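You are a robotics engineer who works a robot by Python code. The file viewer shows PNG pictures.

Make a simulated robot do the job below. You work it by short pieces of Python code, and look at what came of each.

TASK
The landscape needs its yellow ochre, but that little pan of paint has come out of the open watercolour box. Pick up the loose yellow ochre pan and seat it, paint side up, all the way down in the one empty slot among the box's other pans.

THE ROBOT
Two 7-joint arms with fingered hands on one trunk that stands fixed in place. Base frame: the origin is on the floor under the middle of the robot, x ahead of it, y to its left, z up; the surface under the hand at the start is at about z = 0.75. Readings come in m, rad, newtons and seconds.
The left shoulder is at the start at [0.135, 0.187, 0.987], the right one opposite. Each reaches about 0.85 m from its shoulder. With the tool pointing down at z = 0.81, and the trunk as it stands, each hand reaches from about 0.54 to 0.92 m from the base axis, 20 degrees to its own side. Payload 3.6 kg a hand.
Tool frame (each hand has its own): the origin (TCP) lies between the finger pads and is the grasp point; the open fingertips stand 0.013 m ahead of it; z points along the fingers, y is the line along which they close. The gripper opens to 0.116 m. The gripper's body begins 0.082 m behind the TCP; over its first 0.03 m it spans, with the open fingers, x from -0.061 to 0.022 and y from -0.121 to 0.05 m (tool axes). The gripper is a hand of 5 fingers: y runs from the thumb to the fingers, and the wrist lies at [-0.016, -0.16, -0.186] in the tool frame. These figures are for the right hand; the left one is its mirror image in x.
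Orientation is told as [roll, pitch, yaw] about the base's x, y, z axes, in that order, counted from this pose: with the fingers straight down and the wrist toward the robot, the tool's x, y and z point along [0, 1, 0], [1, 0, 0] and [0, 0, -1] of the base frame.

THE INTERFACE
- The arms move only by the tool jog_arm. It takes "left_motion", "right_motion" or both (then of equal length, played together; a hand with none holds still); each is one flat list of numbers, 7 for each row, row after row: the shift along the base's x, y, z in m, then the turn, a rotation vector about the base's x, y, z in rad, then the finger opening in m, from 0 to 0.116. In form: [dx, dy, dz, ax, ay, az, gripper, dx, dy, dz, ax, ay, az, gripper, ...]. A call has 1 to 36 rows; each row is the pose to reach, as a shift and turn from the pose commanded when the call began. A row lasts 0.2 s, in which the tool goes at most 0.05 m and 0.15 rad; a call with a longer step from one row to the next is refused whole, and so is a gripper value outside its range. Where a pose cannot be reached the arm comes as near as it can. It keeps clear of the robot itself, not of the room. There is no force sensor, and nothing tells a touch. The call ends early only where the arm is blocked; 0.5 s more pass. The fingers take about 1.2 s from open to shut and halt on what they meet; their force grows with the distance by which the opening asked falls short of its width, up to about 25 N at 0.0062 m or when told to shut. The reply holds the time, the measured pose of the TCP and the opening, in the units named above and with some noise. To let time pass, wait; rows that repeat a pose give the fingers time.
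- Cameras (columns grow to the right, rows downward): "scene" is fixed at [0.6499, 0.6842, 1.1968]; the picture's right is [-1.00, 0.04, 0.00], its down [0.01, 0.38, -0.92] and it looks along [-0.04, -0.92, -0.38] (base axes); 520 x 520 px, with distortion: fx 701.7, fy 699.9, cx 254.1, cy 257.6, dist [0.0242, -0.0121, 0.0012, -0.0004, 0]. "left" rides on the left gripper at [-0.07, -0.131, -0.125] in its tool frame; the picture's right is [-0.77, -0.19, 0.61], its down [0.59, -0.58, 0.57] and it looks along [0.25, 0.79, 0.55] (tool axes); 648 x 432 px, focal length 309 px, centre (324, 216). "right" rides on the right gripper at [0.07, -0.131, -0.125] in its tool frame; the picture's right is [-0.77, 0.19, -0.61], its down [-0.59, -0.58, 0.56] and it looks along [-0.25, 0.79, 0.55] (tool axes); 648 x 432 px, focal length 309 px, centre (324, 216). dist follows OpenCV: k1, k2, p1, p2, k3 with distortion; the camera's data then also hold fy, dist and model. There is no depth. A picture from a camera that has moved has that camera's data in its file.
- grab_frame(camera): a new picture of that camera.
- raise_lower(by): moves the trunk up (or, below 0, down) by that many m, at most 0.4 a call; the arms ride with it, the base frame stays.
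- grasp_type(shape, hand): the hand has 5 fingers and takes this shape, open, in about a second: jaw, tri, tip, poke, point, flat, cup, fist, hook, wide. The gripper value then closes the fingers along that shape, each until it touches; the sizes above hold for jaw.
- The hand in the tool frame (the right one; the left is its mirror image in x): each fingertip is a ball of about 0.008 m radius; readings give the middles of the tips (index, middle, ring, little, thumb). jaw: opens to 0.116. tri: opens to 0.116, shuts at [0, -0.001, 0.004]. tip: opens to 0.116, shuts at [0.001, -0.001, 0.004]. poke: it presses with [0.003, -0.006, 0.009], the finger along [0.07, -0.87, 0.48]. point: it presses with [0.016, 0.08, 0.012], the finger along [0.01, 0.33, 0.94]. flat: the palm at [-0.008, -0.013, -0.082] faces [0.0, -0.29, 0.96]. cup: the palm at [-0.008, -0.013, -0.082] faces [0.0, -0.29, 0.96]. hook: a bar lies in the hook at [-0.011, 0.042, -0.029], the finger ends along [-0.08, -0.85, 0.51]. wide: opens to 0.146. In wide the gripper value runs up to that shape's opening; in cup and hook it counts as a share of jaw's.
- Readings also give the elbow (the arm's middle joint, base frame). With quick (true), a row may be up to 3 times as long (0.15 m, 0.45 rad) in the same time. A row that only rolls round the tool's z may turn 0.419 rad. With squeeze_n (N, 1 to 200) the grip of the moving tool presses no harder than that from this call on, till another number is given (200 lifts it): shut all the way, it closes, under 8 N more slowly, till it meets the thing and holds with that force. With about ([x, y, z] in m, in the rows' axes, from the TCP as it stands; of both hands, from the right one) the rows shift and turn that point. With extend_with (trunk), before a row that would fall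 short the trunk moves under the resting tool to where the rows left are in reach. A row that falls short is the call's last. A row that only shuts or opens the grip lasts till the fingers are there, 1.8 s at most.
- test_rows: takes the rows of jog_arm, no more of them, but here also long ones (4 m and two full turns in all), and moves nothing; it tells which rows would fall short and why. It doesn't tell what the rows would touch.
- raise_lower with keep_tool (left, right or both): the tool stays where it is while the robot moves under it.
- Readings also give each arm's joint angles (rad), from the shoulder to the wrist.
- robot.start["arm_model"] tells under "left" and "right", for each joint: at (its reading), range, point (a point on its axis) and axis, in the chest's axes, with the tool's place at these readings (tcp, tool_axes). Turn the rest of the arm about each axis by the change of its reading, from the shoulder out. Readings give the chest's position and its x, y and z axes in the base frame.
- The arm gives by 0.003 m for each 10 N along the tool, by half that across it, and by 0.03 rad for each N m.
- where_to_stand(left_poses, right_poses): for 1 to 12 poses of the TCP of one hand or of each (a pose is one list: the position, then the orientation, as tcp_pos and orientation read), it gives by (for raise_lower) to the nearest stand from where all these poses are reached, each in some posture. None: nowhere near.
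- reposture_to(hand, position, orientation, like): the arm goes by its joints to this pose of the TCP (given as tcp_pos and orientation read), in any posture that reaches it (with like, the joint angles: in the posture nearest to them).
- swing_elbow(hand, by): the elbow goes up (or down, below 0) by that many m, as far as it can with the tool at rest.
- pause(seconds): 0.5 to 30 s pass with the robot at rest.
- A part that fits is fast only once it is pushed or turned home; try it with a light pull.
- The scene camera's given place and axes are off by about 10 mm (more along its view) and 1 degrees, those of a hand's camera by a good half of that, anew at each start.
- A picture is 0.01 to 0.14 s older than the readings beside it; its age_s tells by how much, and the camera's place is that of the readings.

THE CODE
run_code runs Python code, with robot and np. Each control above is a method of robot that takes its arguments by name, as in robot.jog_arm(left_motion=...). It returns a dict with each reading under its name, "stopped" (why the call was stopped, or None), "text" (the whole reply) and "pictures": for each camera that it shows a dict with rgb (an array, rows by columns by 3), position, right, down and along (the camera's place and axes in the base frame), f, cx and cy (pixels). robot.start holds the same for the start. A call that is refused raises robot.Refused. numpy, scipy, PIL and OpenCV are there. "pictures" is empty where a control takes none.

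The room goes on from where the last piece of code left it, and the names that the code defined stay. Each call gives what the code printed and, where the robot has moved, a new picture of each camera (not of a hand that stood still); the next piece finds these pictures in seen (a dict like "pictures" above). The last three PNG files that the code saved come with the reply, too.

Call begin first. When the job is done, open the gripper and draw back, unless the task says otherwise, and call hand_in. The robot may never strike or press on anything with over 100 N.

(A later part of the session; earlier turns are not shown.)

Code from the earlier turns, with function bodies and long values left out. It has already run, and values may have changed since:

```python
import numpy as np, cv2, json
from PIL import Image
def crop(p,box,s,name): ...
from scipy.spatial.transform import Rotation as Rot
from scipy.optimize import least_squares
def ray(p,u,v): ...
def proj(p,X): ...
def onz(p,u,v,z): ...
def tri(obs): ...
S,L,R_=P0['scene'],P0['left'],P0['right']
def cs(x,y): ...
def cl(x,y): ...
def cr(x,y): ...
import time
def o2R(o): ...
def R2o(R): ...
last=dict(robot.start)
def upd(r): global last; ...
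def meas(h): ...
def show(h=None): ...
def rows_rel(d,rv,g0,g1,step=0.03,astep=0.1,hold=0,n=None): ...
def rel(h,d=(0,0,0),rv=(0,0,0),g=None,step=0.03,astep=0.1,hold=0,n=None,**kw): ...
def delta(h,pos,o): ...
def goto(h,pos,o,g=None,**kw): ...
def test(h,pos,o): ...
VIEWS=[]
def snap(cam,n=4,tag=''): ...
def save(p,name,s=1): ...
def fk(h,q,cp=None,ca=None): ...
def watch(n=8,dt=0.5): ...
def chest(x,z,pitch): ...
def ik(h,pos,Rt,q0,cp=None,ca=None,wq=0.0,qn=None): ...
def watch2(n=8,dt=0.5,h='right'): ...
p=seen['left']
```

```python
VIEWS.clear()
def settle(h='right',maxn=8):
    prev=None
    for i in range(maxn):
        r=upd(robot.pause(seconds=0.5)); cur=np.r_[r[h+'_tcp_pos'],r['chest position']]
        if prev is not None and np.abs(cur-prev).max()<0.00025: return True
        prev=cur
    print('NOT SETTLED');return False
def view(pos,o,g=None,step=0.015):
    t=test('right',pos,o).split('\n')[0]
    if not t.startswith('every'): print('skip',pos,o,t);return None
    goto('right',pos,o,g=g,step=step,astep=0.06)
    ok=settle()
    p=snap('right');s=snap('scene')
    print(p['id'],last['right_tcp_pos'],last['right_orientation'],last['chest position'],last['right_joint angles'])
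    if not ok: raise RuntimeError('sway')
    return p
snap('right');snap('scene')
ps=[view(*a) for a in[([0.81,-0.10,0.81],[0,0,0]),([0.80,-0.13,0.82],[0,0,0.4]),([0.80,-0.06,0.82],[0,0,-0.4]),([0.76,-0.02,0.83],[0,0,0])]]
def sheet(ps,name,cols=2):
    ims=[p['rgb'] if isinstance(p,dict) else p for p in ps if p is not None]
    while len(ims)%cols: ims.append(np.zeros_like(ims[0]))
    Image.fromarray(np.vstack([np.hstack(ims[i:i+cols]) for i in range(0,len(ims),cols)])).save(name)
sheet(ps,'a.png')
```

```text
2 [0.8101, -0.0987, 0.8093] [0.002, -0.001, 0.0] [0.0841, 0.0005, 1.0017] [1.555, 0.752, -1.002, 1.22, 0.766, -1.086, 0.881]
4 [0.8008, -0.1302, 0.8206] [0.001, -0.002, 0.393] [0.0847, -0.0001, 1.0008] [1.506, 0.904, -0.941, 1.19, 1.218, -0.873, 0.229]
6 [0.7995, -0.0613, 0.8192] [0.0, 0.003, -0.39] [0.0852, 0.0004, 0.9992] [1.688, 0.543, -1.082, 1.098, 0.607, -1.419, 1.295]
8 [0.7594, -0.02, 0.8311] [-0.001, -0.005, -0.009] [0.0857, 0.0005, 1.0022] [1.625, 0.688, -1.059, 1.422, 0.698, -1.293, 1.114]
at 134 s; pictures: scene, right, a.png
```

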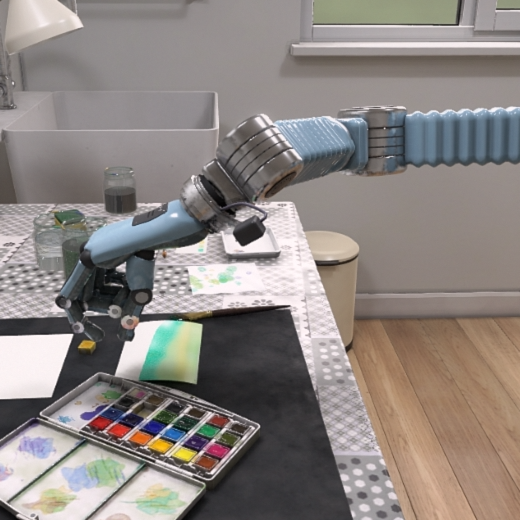

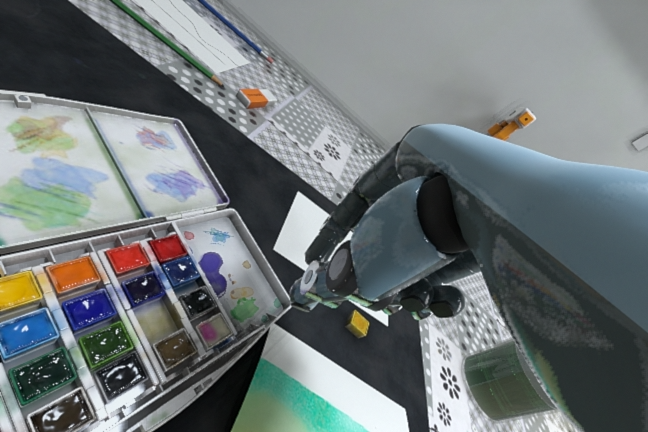

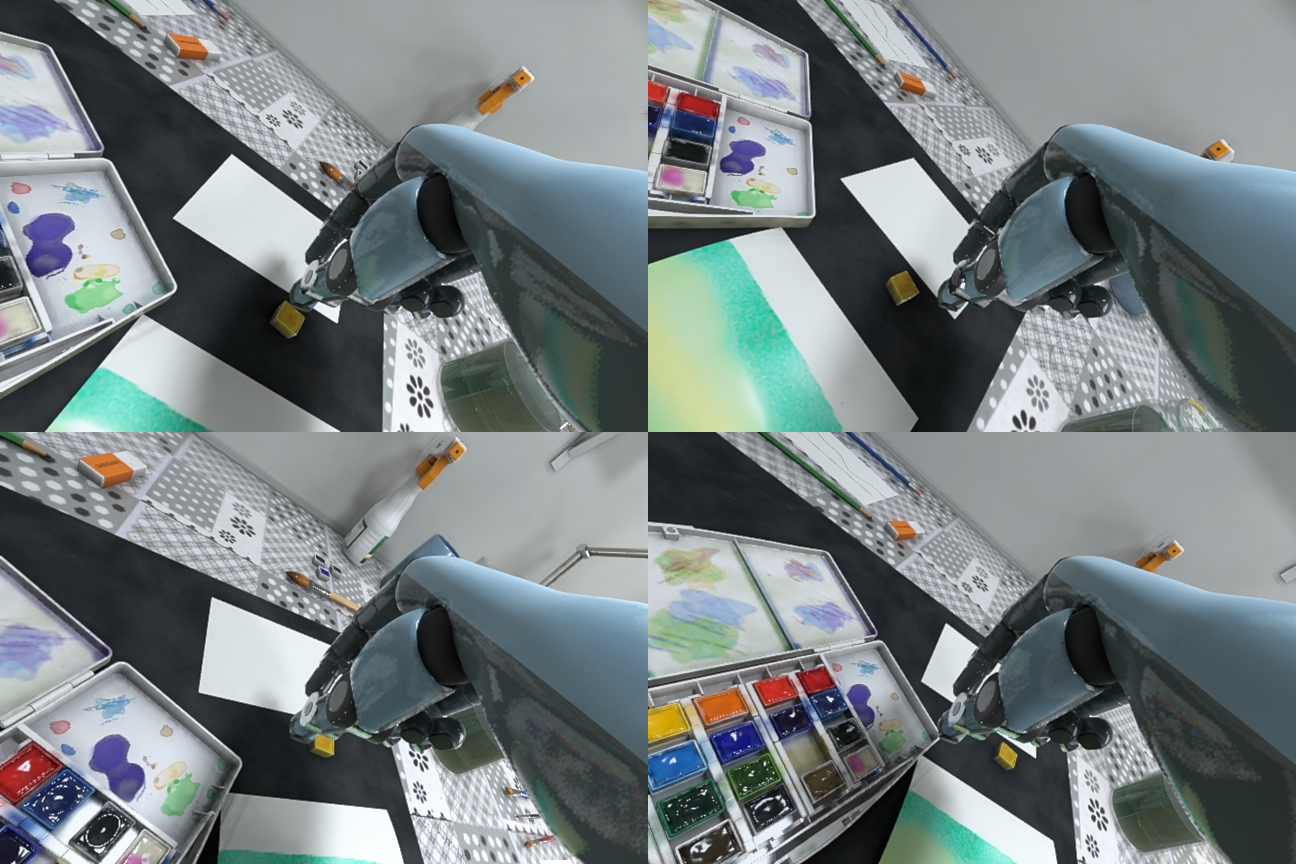

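```python
ps=[view(*a) for a in[([0.732,0.046,0.86],[0,0,-0.53]),([0.732,0.046,0.81],[0,0,-0.53]),([0.76,-0.01,0.81],[0,0,-0.53]),([0.78,-0.03,0.83],[0,0.35,-0.3]),
 ([0.78,0.02,0.83],[0.35,0.2,-0.3]),([0.78,0.04,0.82],[0,0.2,0.45]),([0.74,0.0,0.82],[-0.3,0,0.1]),([0.80,-0.12,0.83],[0.3,0.25,0])]]
sheet(ps[:4],'a.png');sheet(ps[4:],'b.png')
```

```text
10 [0.7313, 0.0465, 0.8606] [0.0, 0.001, -0.523] [0.0858, 0.0008, 1.0022] [1.82, 0.297, -1.075, 1.073, 0.583, -1.74, 1.51]
12 [0.7324, 0.0472, 0.8087] [-0.002, 0.0, -0.532] [0.0848, 0.0014, 1.0013] [1.752, 0.278, -1.131, 1.065, 0.555, -1.686, 1.573]
14 [0.7596, -0.0108, 0.8102] [-0.001, 0.001, -0.533] [0.0848, 0.0013, 1.0013] [1.71, 0.401, -1.105, 1.1, 0.55, -1.62, 1.496]
16 [0.7811, -0.0305, 0.8304] [0.004, 0.353, -0.298] [0.0848, 0.0013, 1.0013] [1.822, 0.374, -0.92, 0.625, 0.887, -1.445, 0.88]
18 [0.7792, 0.0201, 0.8295] [0.35, 0.194, -0.299] [0.0864, -0.0004, 0.9989] [1.637, 0.531, -0.911, 1.154, 0.775, -1.312, 1.386]
20 [0.7799, 0.0405, 0.8213] [0.003, 0.201, 0.448] [0.0865, -0.0003, 0.9989] [1.728, 0.442, -0.915, 0.827, 1.101, -1.141, 0.267]
22 [0.7404, 0.0002, 0.8186] [-0.3, -0.002, 0.098] [0.0837, -0.0004, 1.0015] [1.672, 0.572, -1.136, 1.412, 0.597, -1.442, 0.96]
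24 [0.799, -0.1194, 0.8305] [0.299, 0.251, 0.0] [0.0838, -0.0006, 1.0012] [1.571, 0.747, -0.782, 0.96, 1.147, -1.182, 0.628]
at 168 s; pictures: scene, right, a.png, b.png
```

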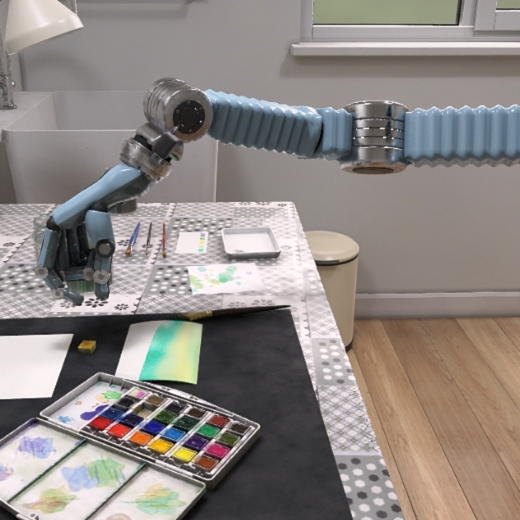

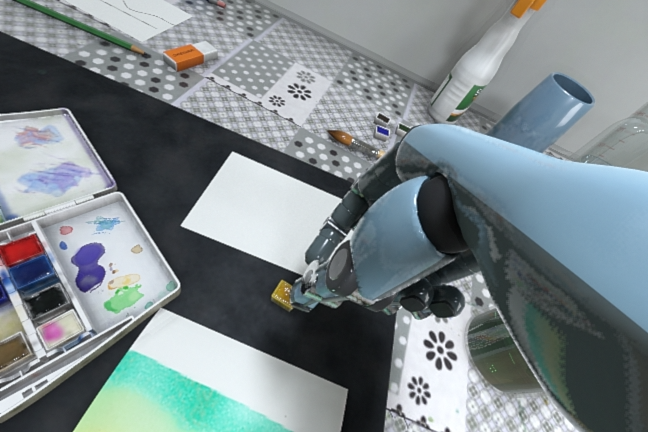

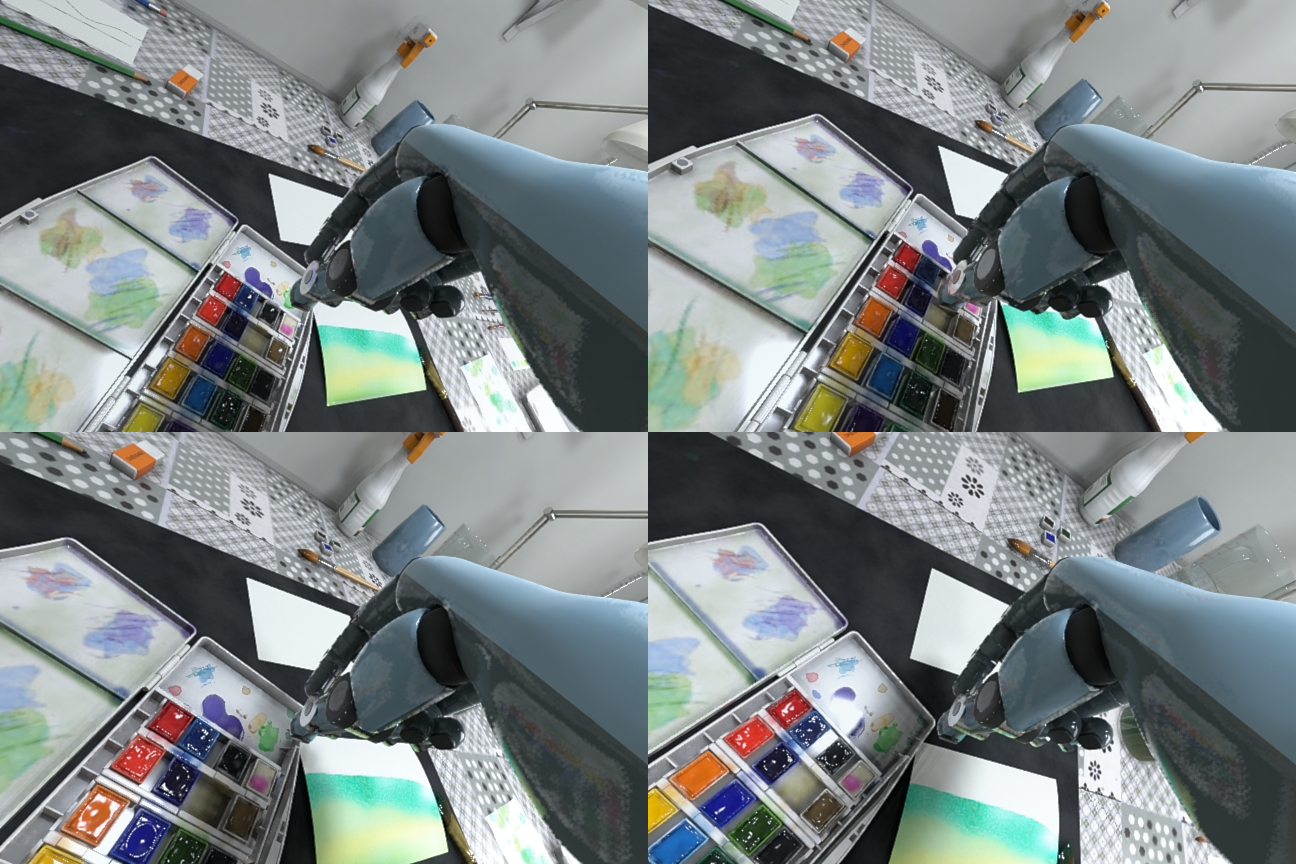

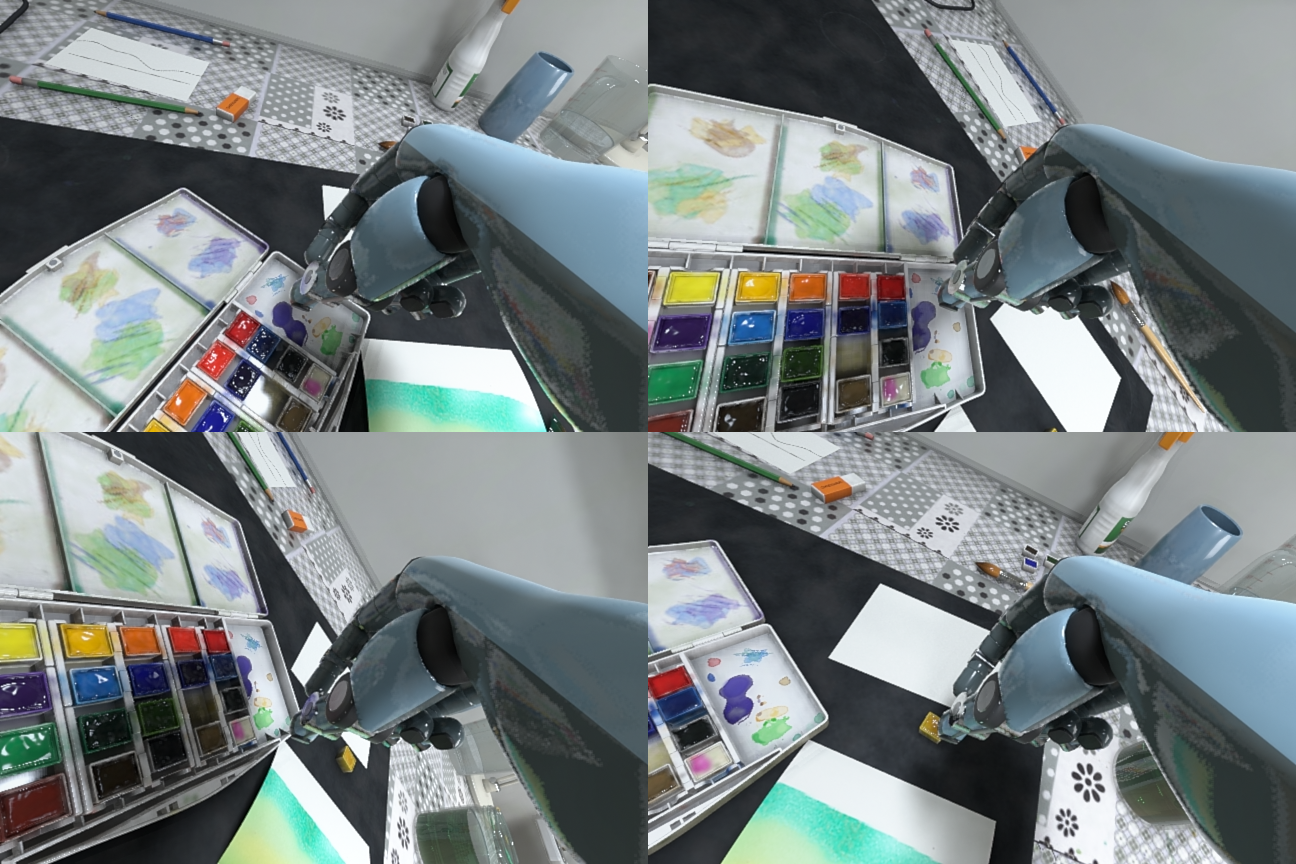

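```python
def Cm(p): return np.stack([p['right'],p['down'],p['along']],1)
def corr(p,x):
    C=Cm(p);U,_,Vt=np.linalg.svd(C);C=U@Vt
    q=dict(p);q['position']=np.array(p['position'])+C@x[:3];C2=C@Rot.from_rotvec(x[3:6]).as_matrix()
    q['right'],q['down'],q['along']=C2.T;return q
def rect(p,z,x0,x1,y0,y1,res,ang=0,c=None,interp=cv2.INTER_CUBIC):
    # image up = +x(rotated), image left = +y(rotated)
    xs=np.arange(x1,x0,-res);ys=np.arange(y1,y0,-res)
    X,Y=np.meshgrid(xs,ys,indexing='ij')
    if c is not None:
        X,Y=c[0]+np.cos(ang)*X-np.sin(ang)*Y,c[1]+np.sin(ang)*X+np.cos(ang)*Y
    Pw=np.stack([X.ravel(),Y.ravel(),np.full(X.size,z)],1)
    uv=proj(p,Pw).reshape(X.shape+(2,)).astype(np.float32)
    behind=((Pw-p['position'])@p['along']<0.02).reshape(X.shape);uv[behind]=-100
    return cv2.remap(p['rgb'],uv[...,0],uv[...,1],interp),uv
RV=[v for v in VIEWS if v['cam']=='right'];SV=[v for v in VIEWS if v['cam']=='scene']
hm=np.full((432,648),255,np.uint8)
cv2.fillPoly(hm,[np.array([(283,295),(298,250),(345,185),(395,135),(415,118),(470,120),(648,160),(648,432),(560,432),(480,325),(400,325),(300,320)])],0)
smed=dict(SV[0]);smed['rgb']=np.median(np.stack([v['rgb'] for v in SV]),0).astype(np.uint8)
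cams=RV+[smed]
sift=cv2.SIFT_create(contrastThreshold=0.015)
F=[]
for p in cams:
    im,uv=rect(p,0.755,0.55,1.15,-0.40,0.35,0.0006)
    m=hm if p['cam']=='right' else np.full((520,520),255,np.uint8)
    mm=cv2.erode(cv2.remap(m,uv[...,0],uv[...,1],cv2.INTER_NEAREST),np.ones((9,9)))
    kp,de=sift.detectAndCompute(cv2.cvtColor(im,cv2.COLOR_RGB2GRAY),mm)
    xy=np.array([k.pt for k in kp],np.float32)
    px=cv2.remap(uv,xy[:,0:1],xy[:,1:2],cv2.INTER_LINEAR)[:,0]
    F.append((xy,px,de))
print([len(f[0]) for f in F])
bf=cv2.BFMatcher();pairs=[]
for i in range(len(cams)):
    for j in range(i+1,len(cams)):
        ms=bf.knnMatch(F[i][2],F[j][2],k=2)
        g=[(m.queryIdx,m.trainIdx) for m,n in ms if m.distance<0.7*n.distance and np.linalg.norm(F[i][0][m.queryIdx]-F[j][0][m.trainIdx])<50]
        pairs+=[(i,a,j,b) for a,b in g]
print(len(pairs))
par={}
def find(a):
    while par.setdefault(a,a)!=a: a=par[a]
    return a
for i,a,j,b in pairs: par[find((i,a))]=find((j,b))
tr={}
for k in list(par): tr.setdefault(find(k),[]).append(k)
tracks=[t for t in tr.values() if len(t)>=3 and len(set(i for i,_ in t))==len(t)]
print(len(tracks),sum(map(len,tracks)),sum(any(i==len(cams)-1 for i,_ in t) for t in tracks))
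```

```text
[3188, 2462, 3070, 3282, 3240, 4098, 3078, 3480, 4119, 4388, 2645, 2728, 3999, 3014]
34795
2355 12174 247
at 168 s; pictures: none, as the robot has not moved
```

```python
from scipy.sparse import lil_matrix
def BA(cams,obs,X0,x0r=np.zeros(6),x0s=np.zeros(6),sp=0.0003,sr=0.001,fs=0.7):
    # obs: array (cam idx, pt idx, u, v)
    nc=len(cams);ci=obs[:,0].astype(int);pi=obs[:,1].astype(int);npt=len(X0)
    idx=[np.where(ci==k)[0] for k in range(nc)]
    def getc(x):
        out=[]
        for k,p in enumerate(cams):
            if p['cam']=='right': out.append(corr(p,x[:6]+x[12+6*k:18+6*k]))
            else: out.append(corr(p,x[6:12]))
        return out
    def f(x):
        X=x[12+6*nc:].reshape(-1,3);res=np.zeros((len(obs),2))
        for k,q in enumerate(getc(x)):
            if len(idx[k]): res[idx[k]]=proj(q,X[pi[idx[k]]])-obs[idx[k],2:]
        r=res/0.5
        n=np.linalg.norm(r,axis=1,keepdims=True);r=r*np.sqrt(np.log1p((n/ (fs/0.5))**2)*(fs/0.5)**2)/np.maximum(n,1e-9)
        pr=(x[12:12+6*nc].reshape(-1,6)/np.r_[[sp]*3,[sr]*3]).ravel()
        f.res=res
        return np.r_[r.ravel(),pr,x[:12]/np.r_[[0.007]*3,[0.012]*3,[0.015]*3,[0.02]*3]]
    x=np.r_[x0r,x0s,np.zeros(6*nc),X0.ravel()]
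    Sp=lil_matrix((2*len(obs)+6*nc+12,len(x)),dtype=int)
    for o in range(len(obs)):
        for rr in(2*o,2*o+1):
            k=ci[o]
            if cams[k]['cam']=='right': Sp[rr,0:6]=1;Sp[rr,12+6*k:18+6*k]=1
            else: Sp[rr,6:12]=1
            Sp[rr,12+6*nc+3*pi[o]:15+6*nc+3*pi[o]]=1
    for k in range(6*nc):Sp[2*len(obs)+k,12+k]=1
    for k in range(12):Sp[2*len(obs)+6*nc+k,k]=1
    from scipy.optimize._numdiff import approx_derivative,group_columns
    import scipy.sparse as sps, scipy.sparse.linalg as spl
    Sp=Sp.tocsr();grp=group_columns(Sp);lam=1e-4;r=f(x);c=r@r
    for it in range(40):
        J=approx_derivative(f,x,method='2-point',abs_step=1e-7,f0=r,sparsity=(Sp,grp));H=(J.T@J).tocsc();g=J.T@r
        for _ in range(8):
            dx=spl.spsolve(H+lam*sps.diags(H.diagonal()),-g);r2=f(x+dx)
            if r2@r2<c: break
            lam*=10
        if r2@r2>=c: break
        x=x+dx;imp=c-r2@r2;r=r2;c=r@r;lam=max(lam/10,1e-10)
        if imp<1e-2:break
    f(x)
    E=np.zeros((len(x),12));E[:12,:12]=np.eye(12);cov=spl.splu(H).solve(E)[:12]
    return x,getc(x),f.res.copy(),np.sqrt(np.diag(cov))
obs=np.array([(i,k,*F[i][1][a]) for k,t in enumerate(tracks) for i,a in t])
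X0=np.array([np.mean([onz(cams[i],*F[i][1][a],0.755) for i,a in t],0) for t in tracks])
t0=time.time()
x,cc,res,sd=BA(cams,obs,X0,fs=5)
nc=len(cams)
x,cc,res,sd=BA(cams,obs,x[12+6*nc:].reshape(-1,3),x[:6],x[6:12],fs=0.7)
print(time.time()-t0,x[:6],x[6:12],sd,np.percentile(np.linalg.norm(res,axis=1),[50,75,90]),sep='\n')
print(x[12:12+6*nc].reshape(-1,6)*1000)
X=x[12+6*nc:].reshape(-1,3)
m=(X[:,0]>0.97);print('cloth z',np.percentile(X[m,2],[10,25,50,75,90]))
```

```text
87.5951566696167
[ 0.0043  0.0022  0.0067 -0.018   0.0037 -0.0082]
[ 0.0094 -0.0039  0.0197  0.0018  0.0169 -0.0013]
[0.0003 0.0003 0.0006 0.0009 0.0008 0.0008 0.001  0.001  0.0013 0.001  0.0011 0.0015]
[0.0899 0.1828 0.3558]
[[ 0.1685 -0.1791  0.15   -1.1939 -0.53   -0.3889]
 [-0.1823 -0.5456 -0.6793 -0.4108 -0.3511 -0.1481]
 [-0.2986  0.3932 -0.3237  0.575  -0.1411 -1.2196]
 [-0.0297 -0.5298  0.1542  1.4402  0.0998 -0.6045]
 [-0.0842 -0.1096 -0.2535 -1.4279 -1.5435  1.7416]
 [ 0.4384  0.7107 -0.2786 -0.1246 -0.0323  0.3351]
 [-0.3091  0.7023  0.0774 -0.5797 -0.238  -0.7823]
 [ 0.1104 -1.3444 -0.3192  0.2756 -0.2507 -1.5043]
 [ 0.2337 -0.7247  0.3965 -0.911   0.0611  0.5522]
 [-0.09    0.3866 -0.2562  0.9921  1.6308  0.5676]
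 [ 0.0308 -0.6325  0.7818  1.0579  0.8255 -0.0679]
 [ 0.1632  1.2541  0.6668  0.4224  0.9189  1.2963]
 [-0.1432  0.6229 -0.1037 -0.24   -0.4238  0.1658]
 [ 0.      0.      0.      0.      0.      0.    ]]
cloth z [0.7491 0.7493 0.7495 0.7497 0.7502]
at 168 s; pictures: none, as the robot has not moved
```

```python
XR,XS=x[:6].copy(),x[6:12].copy();CC={c['id']:c for c in cc[:-1]};SC=cc[-1];MAPX=X.copy()
good=np.linalg.norm(res,axis=1)<0.6
cnt=np.bincount(obs[good,1].astype(int),minlength=len(X))
def zs(c,r):
    m=(np.linalg.norm(X[:,:2]-c,axis=1)<r)&(cnt>=3);return np.sort(X[m,2]).round(4)
print('mat',zs([0.87,-0.0],0.03));print('mix',zs([0.79,0.02],0.02));print('pans',zs([0.735,0.06],0.03));print('pan',zs([0.82,-0.1],0.02))
def lab(im,t):
    im=im.copy();cv2.putText(im,str(t),(4,16),cv2.FONT_HERSHEY_SIMPLEX,0.55,(0,255,255),2);return im
ims=[lab(rect(CC[i],0.762,-0.04,0.04,-0.05,0.05,0.0002,ang=-0.53,c=(0.733,0.046))[0],i) for i in(8,14,16,18,20,22)]
sheet(ims,'a.png',3)
ims=[lab(rect(CC[i],0.760,-0.025,0.025,-0.025,0.025,0.000125,ang=0,c=(0.82,-0.102))[0],i) for i in(0,2,4,8,22,24)]
sheet(ims,'b.png',3)
```

```text
mat []
mix [0.7528 0.7528 0.7529 0.7529 0.7529 0.753  0.753  0.753  0.753  0.753  0.753  0.753  0.753  0.7531 0.7531 0.7531 0.7531 0.7531 0.7531 0.7531 0.7532 0.7532
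 0.7532 0.7532 0.7532 0.7532 0.7532 0.7532 0.7532 0.7533 0.7533 0.7533 0.7534 0.7535]
pans [0.7618 0.7627 0.7628 0.7629 0.7631 0.7632 0.7633 0.7634 0.7636 0.7637 0.7638 0.7639 0.764  0.7641 0.7642 0.7643 0.7643 0.7643 0.7644 0.7644 0.7644 0.7646
 0.7646]
pan []
at 168 s; pictures: a.png, b.png
```

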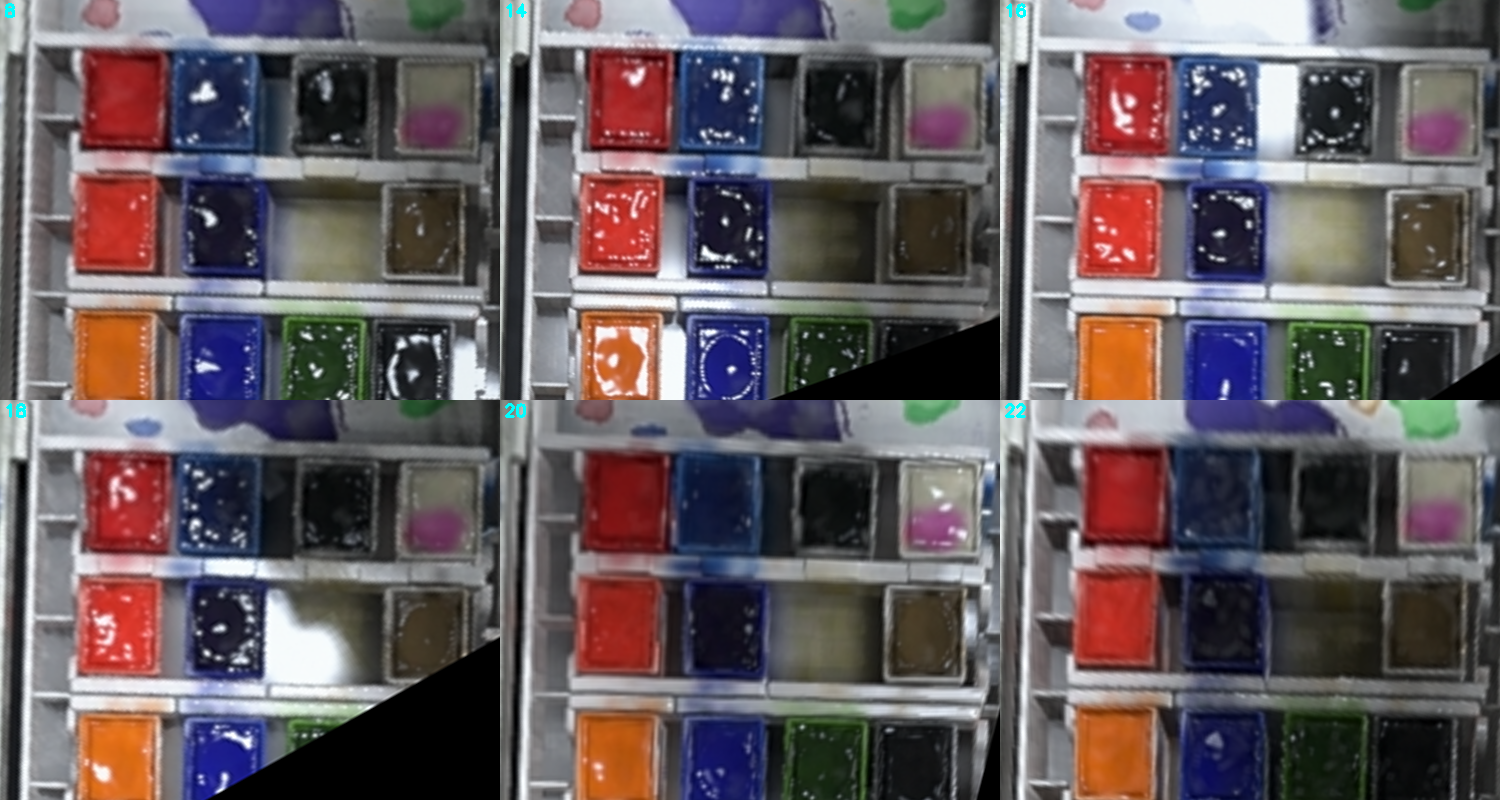

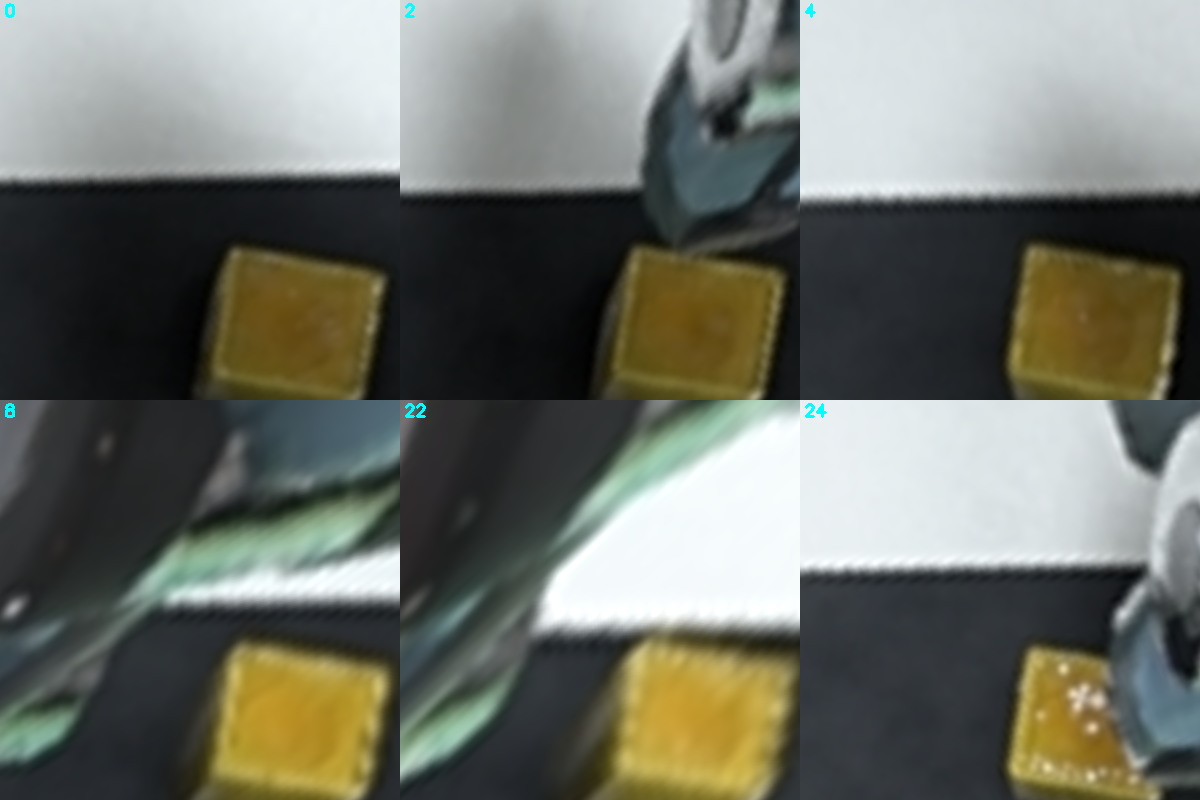

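```python
def zoom(p,Xc,half=32,s=8,pts=None,segs=None,t=None):
    u,v=proj(p,Xc)[0];x0=int(round(u))-half;y0=int(round(v))-half
    M=np.array([[s,0,-(x0-0.5)*s-0.5],[0,s,-(y0-0.5)*s-0.5]],float)
    im=cv2.warpAffine(p['rgb'],M,(2*half*s,2*half*s),flags=cv2.INTER_LANCZOS4)
    T=lambda P:(proj(p,P)@M[:,:2].T+M[:,2])
    if pts is not None:
        for a in T(pts): cv2.circle(im,tuple(int(round(k)) for k in a),3,(255,0,255),-1)
    if segs is not None:
        for sg in segs:
            P,col=sg if isinstance(sg,tuple) else (sg,(255,0,255))
            cv2.polylines(im,[np.round(T(np.array(P))*8).astype(np.int32)],False,col,1,cv2.LINE_AA,3)
    zoom.M[p.get('id')]=M
    return lab(im,p.get('id') if t is None else t)
zoom.M={}
def unz(i,x,y):
    M=zoom.M[i];return ((x-M[0,2])/M[0,0],(y-M[1,2])/M[1,1])
def gam(im,g=0.6): return (255*(im/255.)**g).astype(np.uint8)
sheet([gam(zoom(CC[i],[0.731,0.043,0.762],half=42,s=6),0.8) for i in(8,12,14,16,20,22)],'a.png',3)
sheet([gam(zoom(CC[i],[0.805,-0.114,0.757],half=25,s=10)) for i in(0,2,4,8,22,24)],'b.png',3)
```

```text
at 168 s; pictures: a.png, b.png
```

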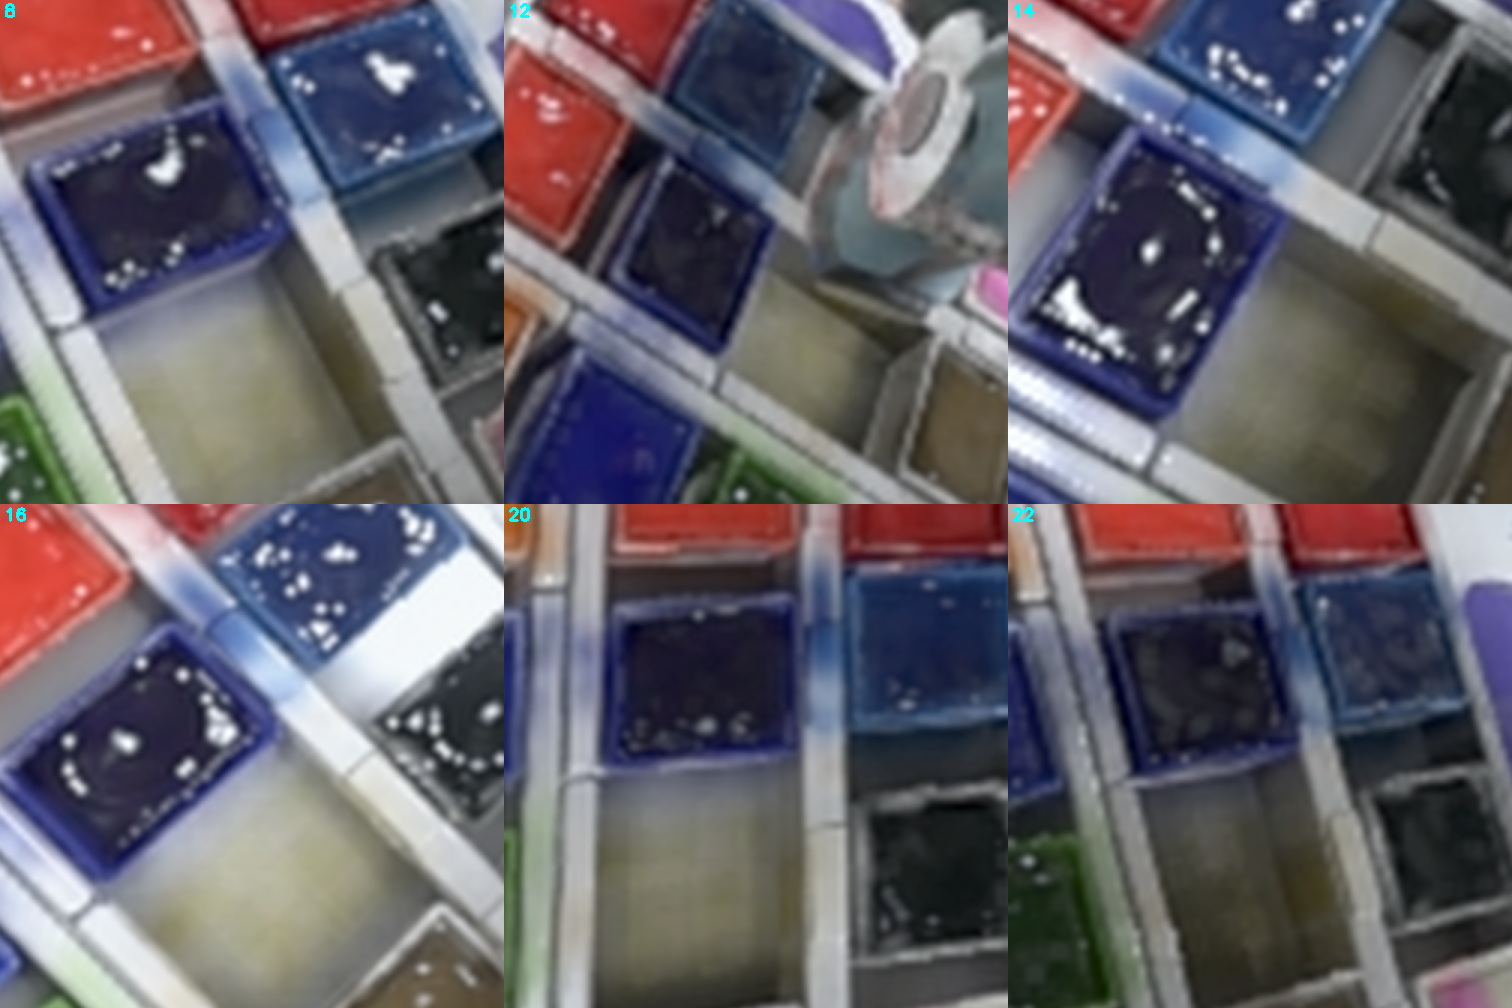

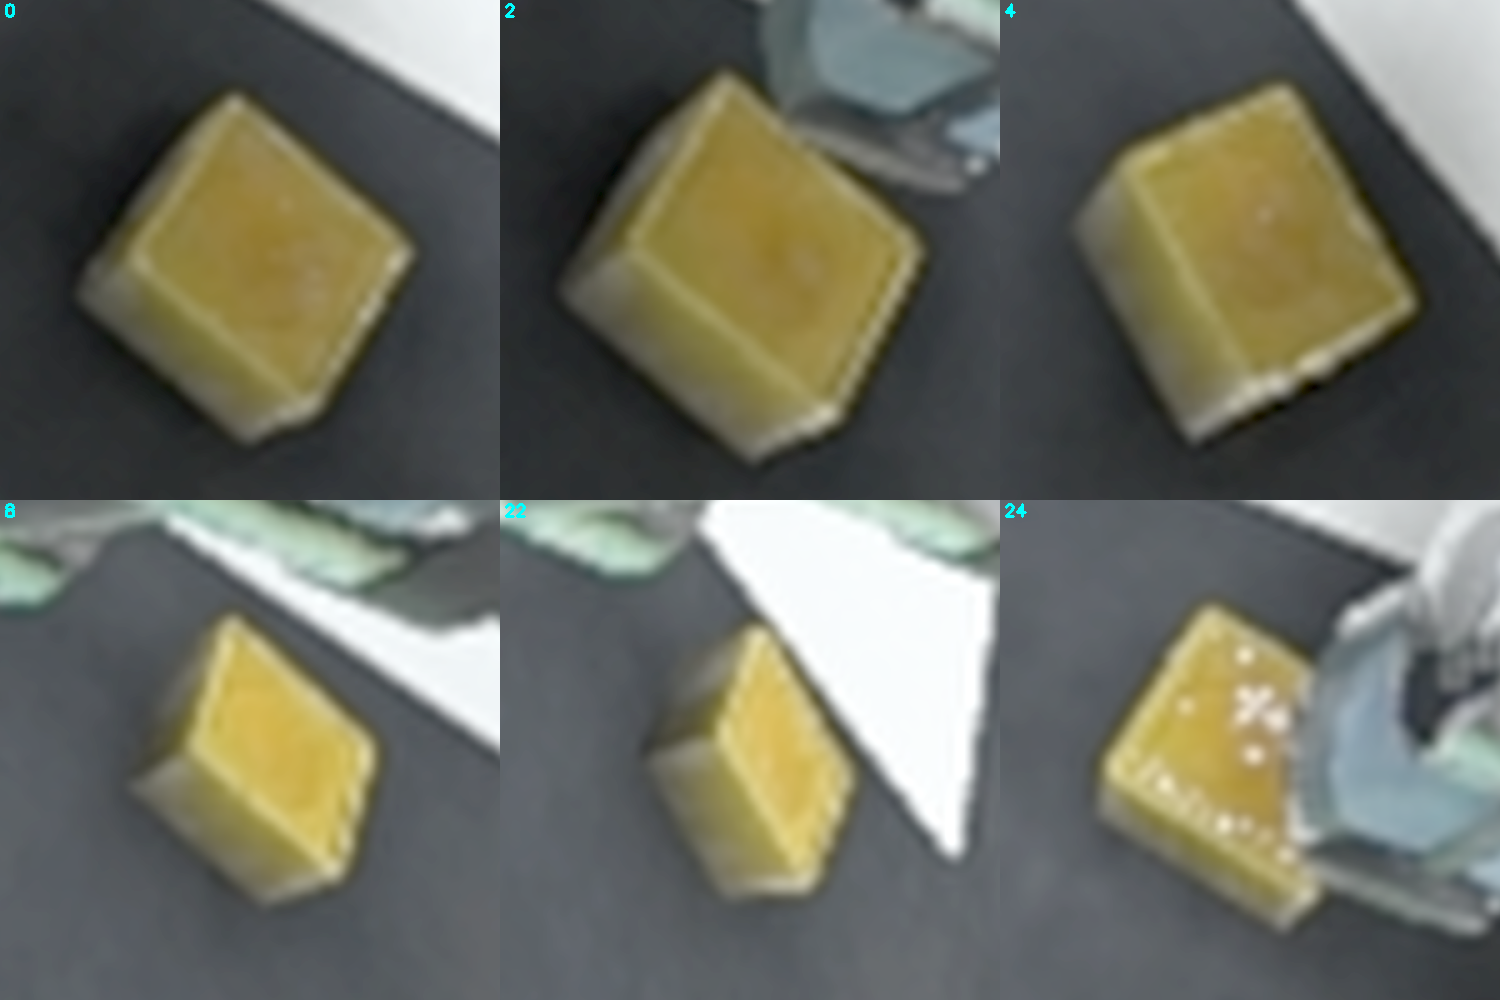

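```python
def T3(d):
    Xp,e=tri([(CC[i],*unz(i,*xy)) for i,xy in d.items()]);return Xp,np.abs(e).max()
PC={}
for n,d in dict(A={0:(236,90),2:(227,68),4:(287,82),8:(234,112),22:(258,120),24:(211,101)},
 B={0:(416,252),2:(425,248),4:(420,303),8:(378,248),22:(357,278)},
 C={0:(318,412),2:(338,420),4:(250,400),8:(342,382),22:(312,392)},
 D={0:(130,259),2:(125,250),4:(120,162),8:(186,250),22:(215,235),24:(103,272)},
 Db={0:(76,293),2:(57,293),4:(72,228),8:(130,286),22:(146,257),24:(97,312)},
 Cb={0:(247,445),2:(252,465),4:(193,445),8:(266,407),22:(230,397),24:(283,433)}).items():
    PC[n],e=T3(d);print(n,PC[n],e)
for a,b in['AB','DC','DA','CB']:
    d=PC[b]-PC[a];print(a,b,np.linalg.norm(d),np.degrees(np.arctan2(d[1],d[0])))
print('centre',np.mean([PC[k] for k in 'ABCD'],0),np.linalg.norm(PC['Db']-PC['Cb']))
sheet([gam(zoom(CC[i],[0.727,0.036,0.762],half=42,s=6),0.8) for i in(8,12,14,16,20,22)],'a.png',3)
```

```text
A [ 0.814  -0.1057  0.7609] 0.4
B [ 0.8097 -0.1245  0.7619] 0.3
C [ 0.7946 -0.1221  0.7609] 0.7
D [ 0.7979 -0.1033  0.7604] 0.5
Db [ 0.7981 -0.1039  0.7516] 0.7
Cb [ 0.7949 -0.1215  0.7515] 0.6
A B 0.019351706366999365 -103.11242344800702
D C 0.01907062697390102 -99.90541894331425
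D A 0.016350186052495958 -8.425993676363243
C B 0.01529294937454194 -9.175194519269285
centre [ 0.804  -0.1139  0.761 ] 0.01786335382584223
at 168 s; pictures: a.png
```

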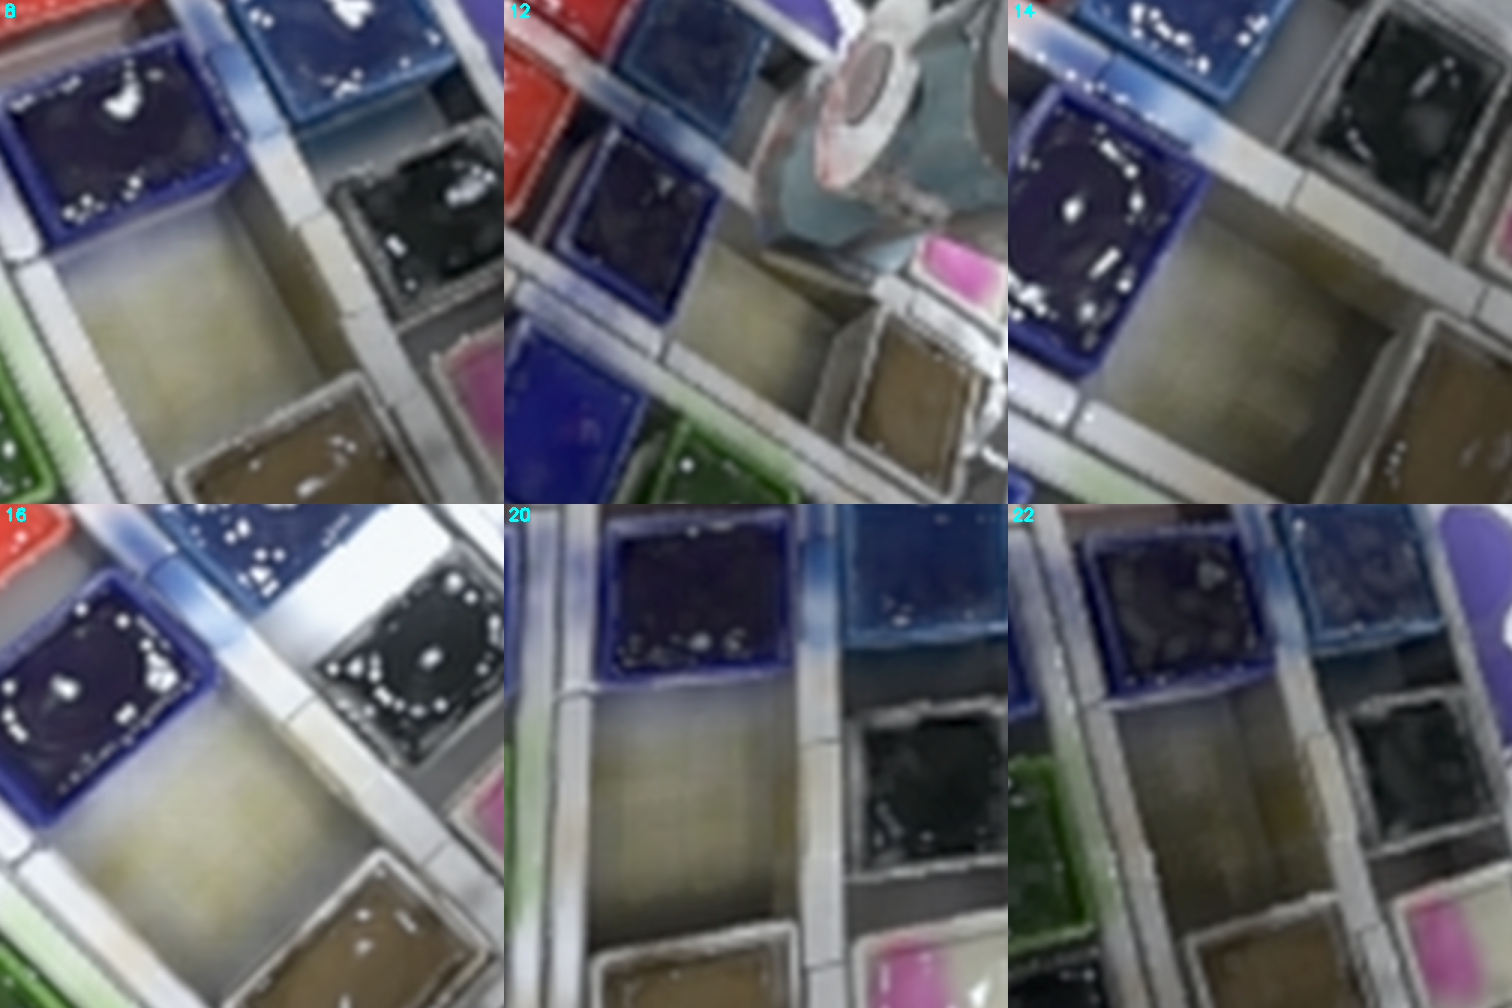

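```python
SL={}
for n,d in dict(brF={8:(356,372),12:(382,300),14:(424,311),16:(380,347),20:(294,418),22:(326,388)},
 brN={8:(173,471),12:(336,430),20:(86,454),22:(176,433)},
 nvF={8:(247,150),12:(214,188),14:(200,170),16:(218,173),20:(291,168),22:(269,156)},
 nvN={8:(53,248),12:(164,320),14:(74,378),16:(47,324),20:(94,179),22:(102,193)},
 f1i={8:(297,229),14:(282,207),16:(283,218),20:(298,240),22:(300,234)},
 f1o={8:(327,213),14:(298,175),16:(310,193),20:(336,237),22:(325,227)},
 n1i={8:(48,258),12:(170,340),14:(79,398),16:(35,339),20:(86,190),22:(102,200)},
 n1o={8:(15,266),12:(157,360),14:(62,430),16:(5,364),20:(54,191),22:(79,204)},
 f3i={14:(465,320),16:(420,362),20:(301,467),8:(388,407),22:(339,431)}).items():
    SL[n],e=T3(d);print(n,SL[n],e)
sc=np.mean([SL[k] for k in('brF','brN','nvF','nvN')],0);print(sc)
def stack(ids,z,ang,c,hx=0.03,hy=0.05,res=0.0001):
    ims=np.array([rect(CC[i],z,-hx,hx,-hy,hy,res,ang=ang,c=c)[0] for i in ids]).astype(np.float32)
    ims[ims.sum(-1)==0]=np.nan
    return np.nan_to_num(np.nanmedian(ims,0)).astype(np.uint8)
im=stack([8,14,16,18,20],0.7632,-0.55,sc[:2],hx=0.04,hy=0.06);save(im,'a.png')
```

```text
brF [0.7206 0.0217 0.7652] 0.9
brN [0.7055 0.0313 0.7646] 1.1
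nvF [0.7339 0.0421 0.7649] 1.9
nvN [0.7181 0.0515 0.7635] 1.1
f1i [0.7305 0.0345 0.7645] 0.6
f1o [0.7334 0.0328 0.7647] 0.5
n1i [0.7165 0.0514 0.7644] 0.8
n1o [0.7142 0.053  0.7646] 0.9
f3i [0.7198 0.0171 0.7633] 0.7
[0.7195 0.0367 0.7645]
code26:17: RuntimeWarning: All-NaN slice encountered
  return np.nan_to_num(np.nanmedian(ims,0)).astype(np.uint8)
at 168 s; pictures: a.png
```

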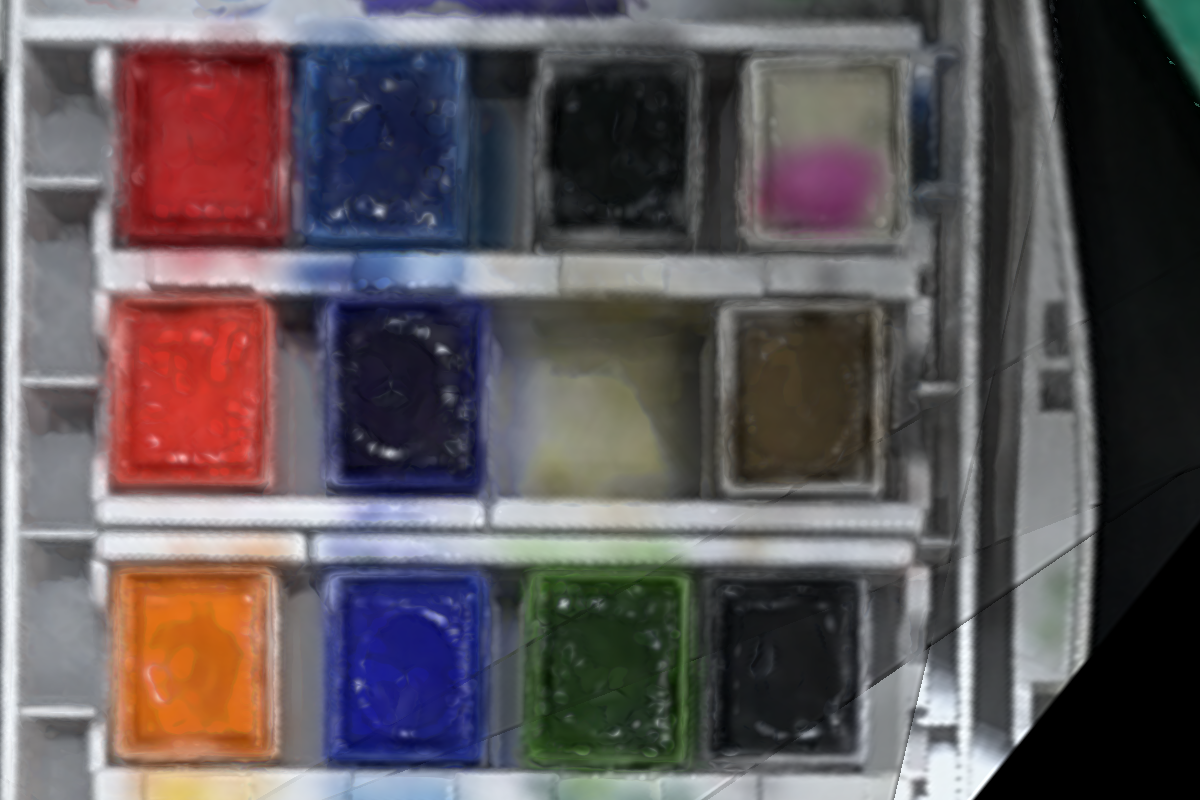

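```python
import warnings;warnings.filterwarnings('ignore')
BANG=-0.558
im=stack([8,14,16,18,20],0.7645,BANG,sc[:2],hx=0.02,hy=0.05,res=0.0001)
g=im.astype(float).mean(2)
for c0,c1 in[(420,600),(250,350),(650,750),(50,150)]:
    pr=g[:,c0:c1].mean(1);d=np.gradient(pr);a=80+np.argmin(d[80:125]);b=270+np.argmax(d[270:320]);print(c0,a,b,(b-a)*.1,(a+b)/2)
save(im,'a.png',1.4)
# map for localisation
MD=[];MP=[];MXY=[]
o_i=0
for k,t in enumerate(tracks):
    for i,a in t:
        if good[o_i] and cnt[k]>=3: MD.append(F[i][2][a]);MP.append(k)
        o_i+=1
MD=np.array(MD);MP=np.array(MP)
def localize(p,verbose=True):
    q=corr(p,XR)
    im,uv=rect(q,0.755,0.55,1.15,-0.40,0.35,0.0006)
    mm=cv2.erode(cv2.remap(hm,uv[...,0],uv[...,1],cv2.INTER_NEAREST),np.ones((9,9)))
    kp,de=sift.detectAndCompute(cv2.cvtColor(im,cv2.COLOR_RGB2GRAY),mm)
    xy=np.array([k.pt for k in kp],np.float32);px=cv2.remap(uv,xy[:,0:1],xy[:,1:2],cv2.INTER_LINEAR)[:,0]
    ms=bf.match(de,MD);ii=np.array([m.queryIdx for m in ms if m.distance<250]);kk=np.array([MP[m.trainIdx] for m in ms if m.distance<250])
    e=np.linalg.norm(proj(q,MAPX[kk])-px[ii],axis=1);ii,kk=ii[e<5],kk[e<5]
    def f(x): return np.r_[((proj(corr(p,XR+x),MAPX[kk])-px[ii])/0.3).ravel(),x/np.r_[[0.002]*3,[0.004]*3]]
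    s=least_squares(f,np.zeros(6),loss='soft_l1',x_scale=0.001);s=least_squares(f,s.x,loss='cauchy',x_scale=0.001)
    q2=corr(p,XR+s.x);e=np.linalg.norm(proj(q2,MAPX[kk])-px[ii],axis=1)
    # tool pose in the map
    t=np.array(p['read']['right_tcp_pos']);Rm=o2R(p['read']['right_orientation'])
    q2['tcp']=q2['position']-Cm(q2)@MC[1].T@MC[0];q2['Rt']=Cm(q2)@MC[1].T
    if verbose: print('loc',p['id'],'n',(e<0.6).sum(),'/',len(e),'med',np.median(e).round(2),'tcp',q2['tcp'],R2o(q2['Rt']),'minus reading mm',((q2['tcp']-t)*1000).round(1))
    CC[p['id']]=q2
    return q2
ms_=[]
for v in RV:
    q=corr(v,XR);t=np.array(v['read']['right_tcp_pos']);Rm=o2R(v['read']['right_orientation'])
    ms_.append(np.r_[Rm.T@(q['position']-t),Rot.from_matrix(Rm.T@Cm(q)).as_rotvec()])
ms_=np.array(ms_);print(ms_.mean(0),ms_.std(0)*1000)
MC=(ms_.mean(0)[:3],Rot.from_rotvec(ms_.mean(0)[3:]).as_matrix())
for v in RV: localize(v)
print(test('right',[0.7195,0.0367,0.77],[0,0,1.012]))
```

```text
420 95 304 20.900000000000002 199.5
250 94 303 20.900000000000002 198.5
650 94 304 21.0 199.0
50 94 305 21.1 199.5
[ 0.0639 -0.1273 -0.1235 -0.7087  1.0766  2.3499] [0.9389 0.7423 0.7279 2.0575 1.9399 2.2017]
loc 0 n 936 / 977 med 0.08 tcp [ 0.8091 -0.1006  0.862 ] [-0.0041 -0.0007  0.001 ] minus reading mm [-0.5  0.4  0.7]
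loc 2 n 808 / 838 med 0.09 tcp [ 0.8094 -0.099   0.8097] [ 0.0048 -0.001   0.0009] minus reading mm [-0.7 -0.3  0.3]
loc 4 n 663 / 713 med 0.12 tcp [ 0.8    -0.1298  0.8207] [ 0.0002 -0.0026  0.395 ] minus reading mm [-0.8  0.3  0.1]
loc 6 n 764 / 802 med 0.08 tcp [ 0.7988 -0.0616  0.8196] [ 0.0021  0.0031 -0.3906] minus reading mm [-0.7 -0.3  0.4]
loc 8 n 835 / 884 med 0.12 tcp [ 0.759  -0.0194  0.8308] [-0.0012 -0.0061 -0.0086] minus reading mm [-0.4  0.6 -0.3]
loc 10 n 1143 / 1207 med 0.11 tcp [0.7311 0.0467 0.8602] [-0.0002  0.0025 -0.5236] minus reading mm [-0.2  0.2 -0.3]
loc 12 n 910 / 965 med 0.12 tcp [0.7319 0.0466 0.8089] [-0.0011  0.0018 -0.5318] minus reading mm [-0.5 -0.6  0.1]
loc 14 n 933 / 992 med 0.11 tcp [ 0.7598 -0.0111  0.8105] [-0.0011  0.0021 -0.5313] minus reading mm [ 0.2 -0.4  0.3]
loc 16 n 833 / 876 med 0.09 tcp [ 0.7807 -0.0304  0.8299] [ 0.0033  0.3517 -0.2969] minus reading mm [-0.4  0.1 -0.5]
loc 18 n 1140 / 1200 med 0.11 tcp [0.7796 0.0198 0.8292] [ 0.3491  0.1941 -0.2989] minus reading mm [ 0.3 -0.3 -0.3]
loc 20 n 493 / 522 med 0.13 tcp [0.7809 0.0421 0.8204] [0.0022 0.1997 0.4456] minus reading mm [ 1.   1.6 -0.9]
loc 22 n 667 / 738 med 0.14 tcp [0.7406 0.001  0.819 ] [-0.2989 -0.0029  0.0969] minus reading mm [0.2 0.8 0.4]
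loc 24 n 972 / 1031 med 0.1 tcp [ 0.7995 -0.1204  0.8297] [0.2984 0.2526 0.002 ] minus reading mm [ 0.4 -0.9 -0.8]
every row is in reach
right fingertips at the last pose, as now bent (base frame): [[0.727, 0.048, 0.766], [0.717, 0.014, 0.812], [0.728, -0.001, 0.821], [0.736, -0.008, 0.83], [0.711, 0.022, 0.766]]
at 168 s; pictures: scene, a.png
```

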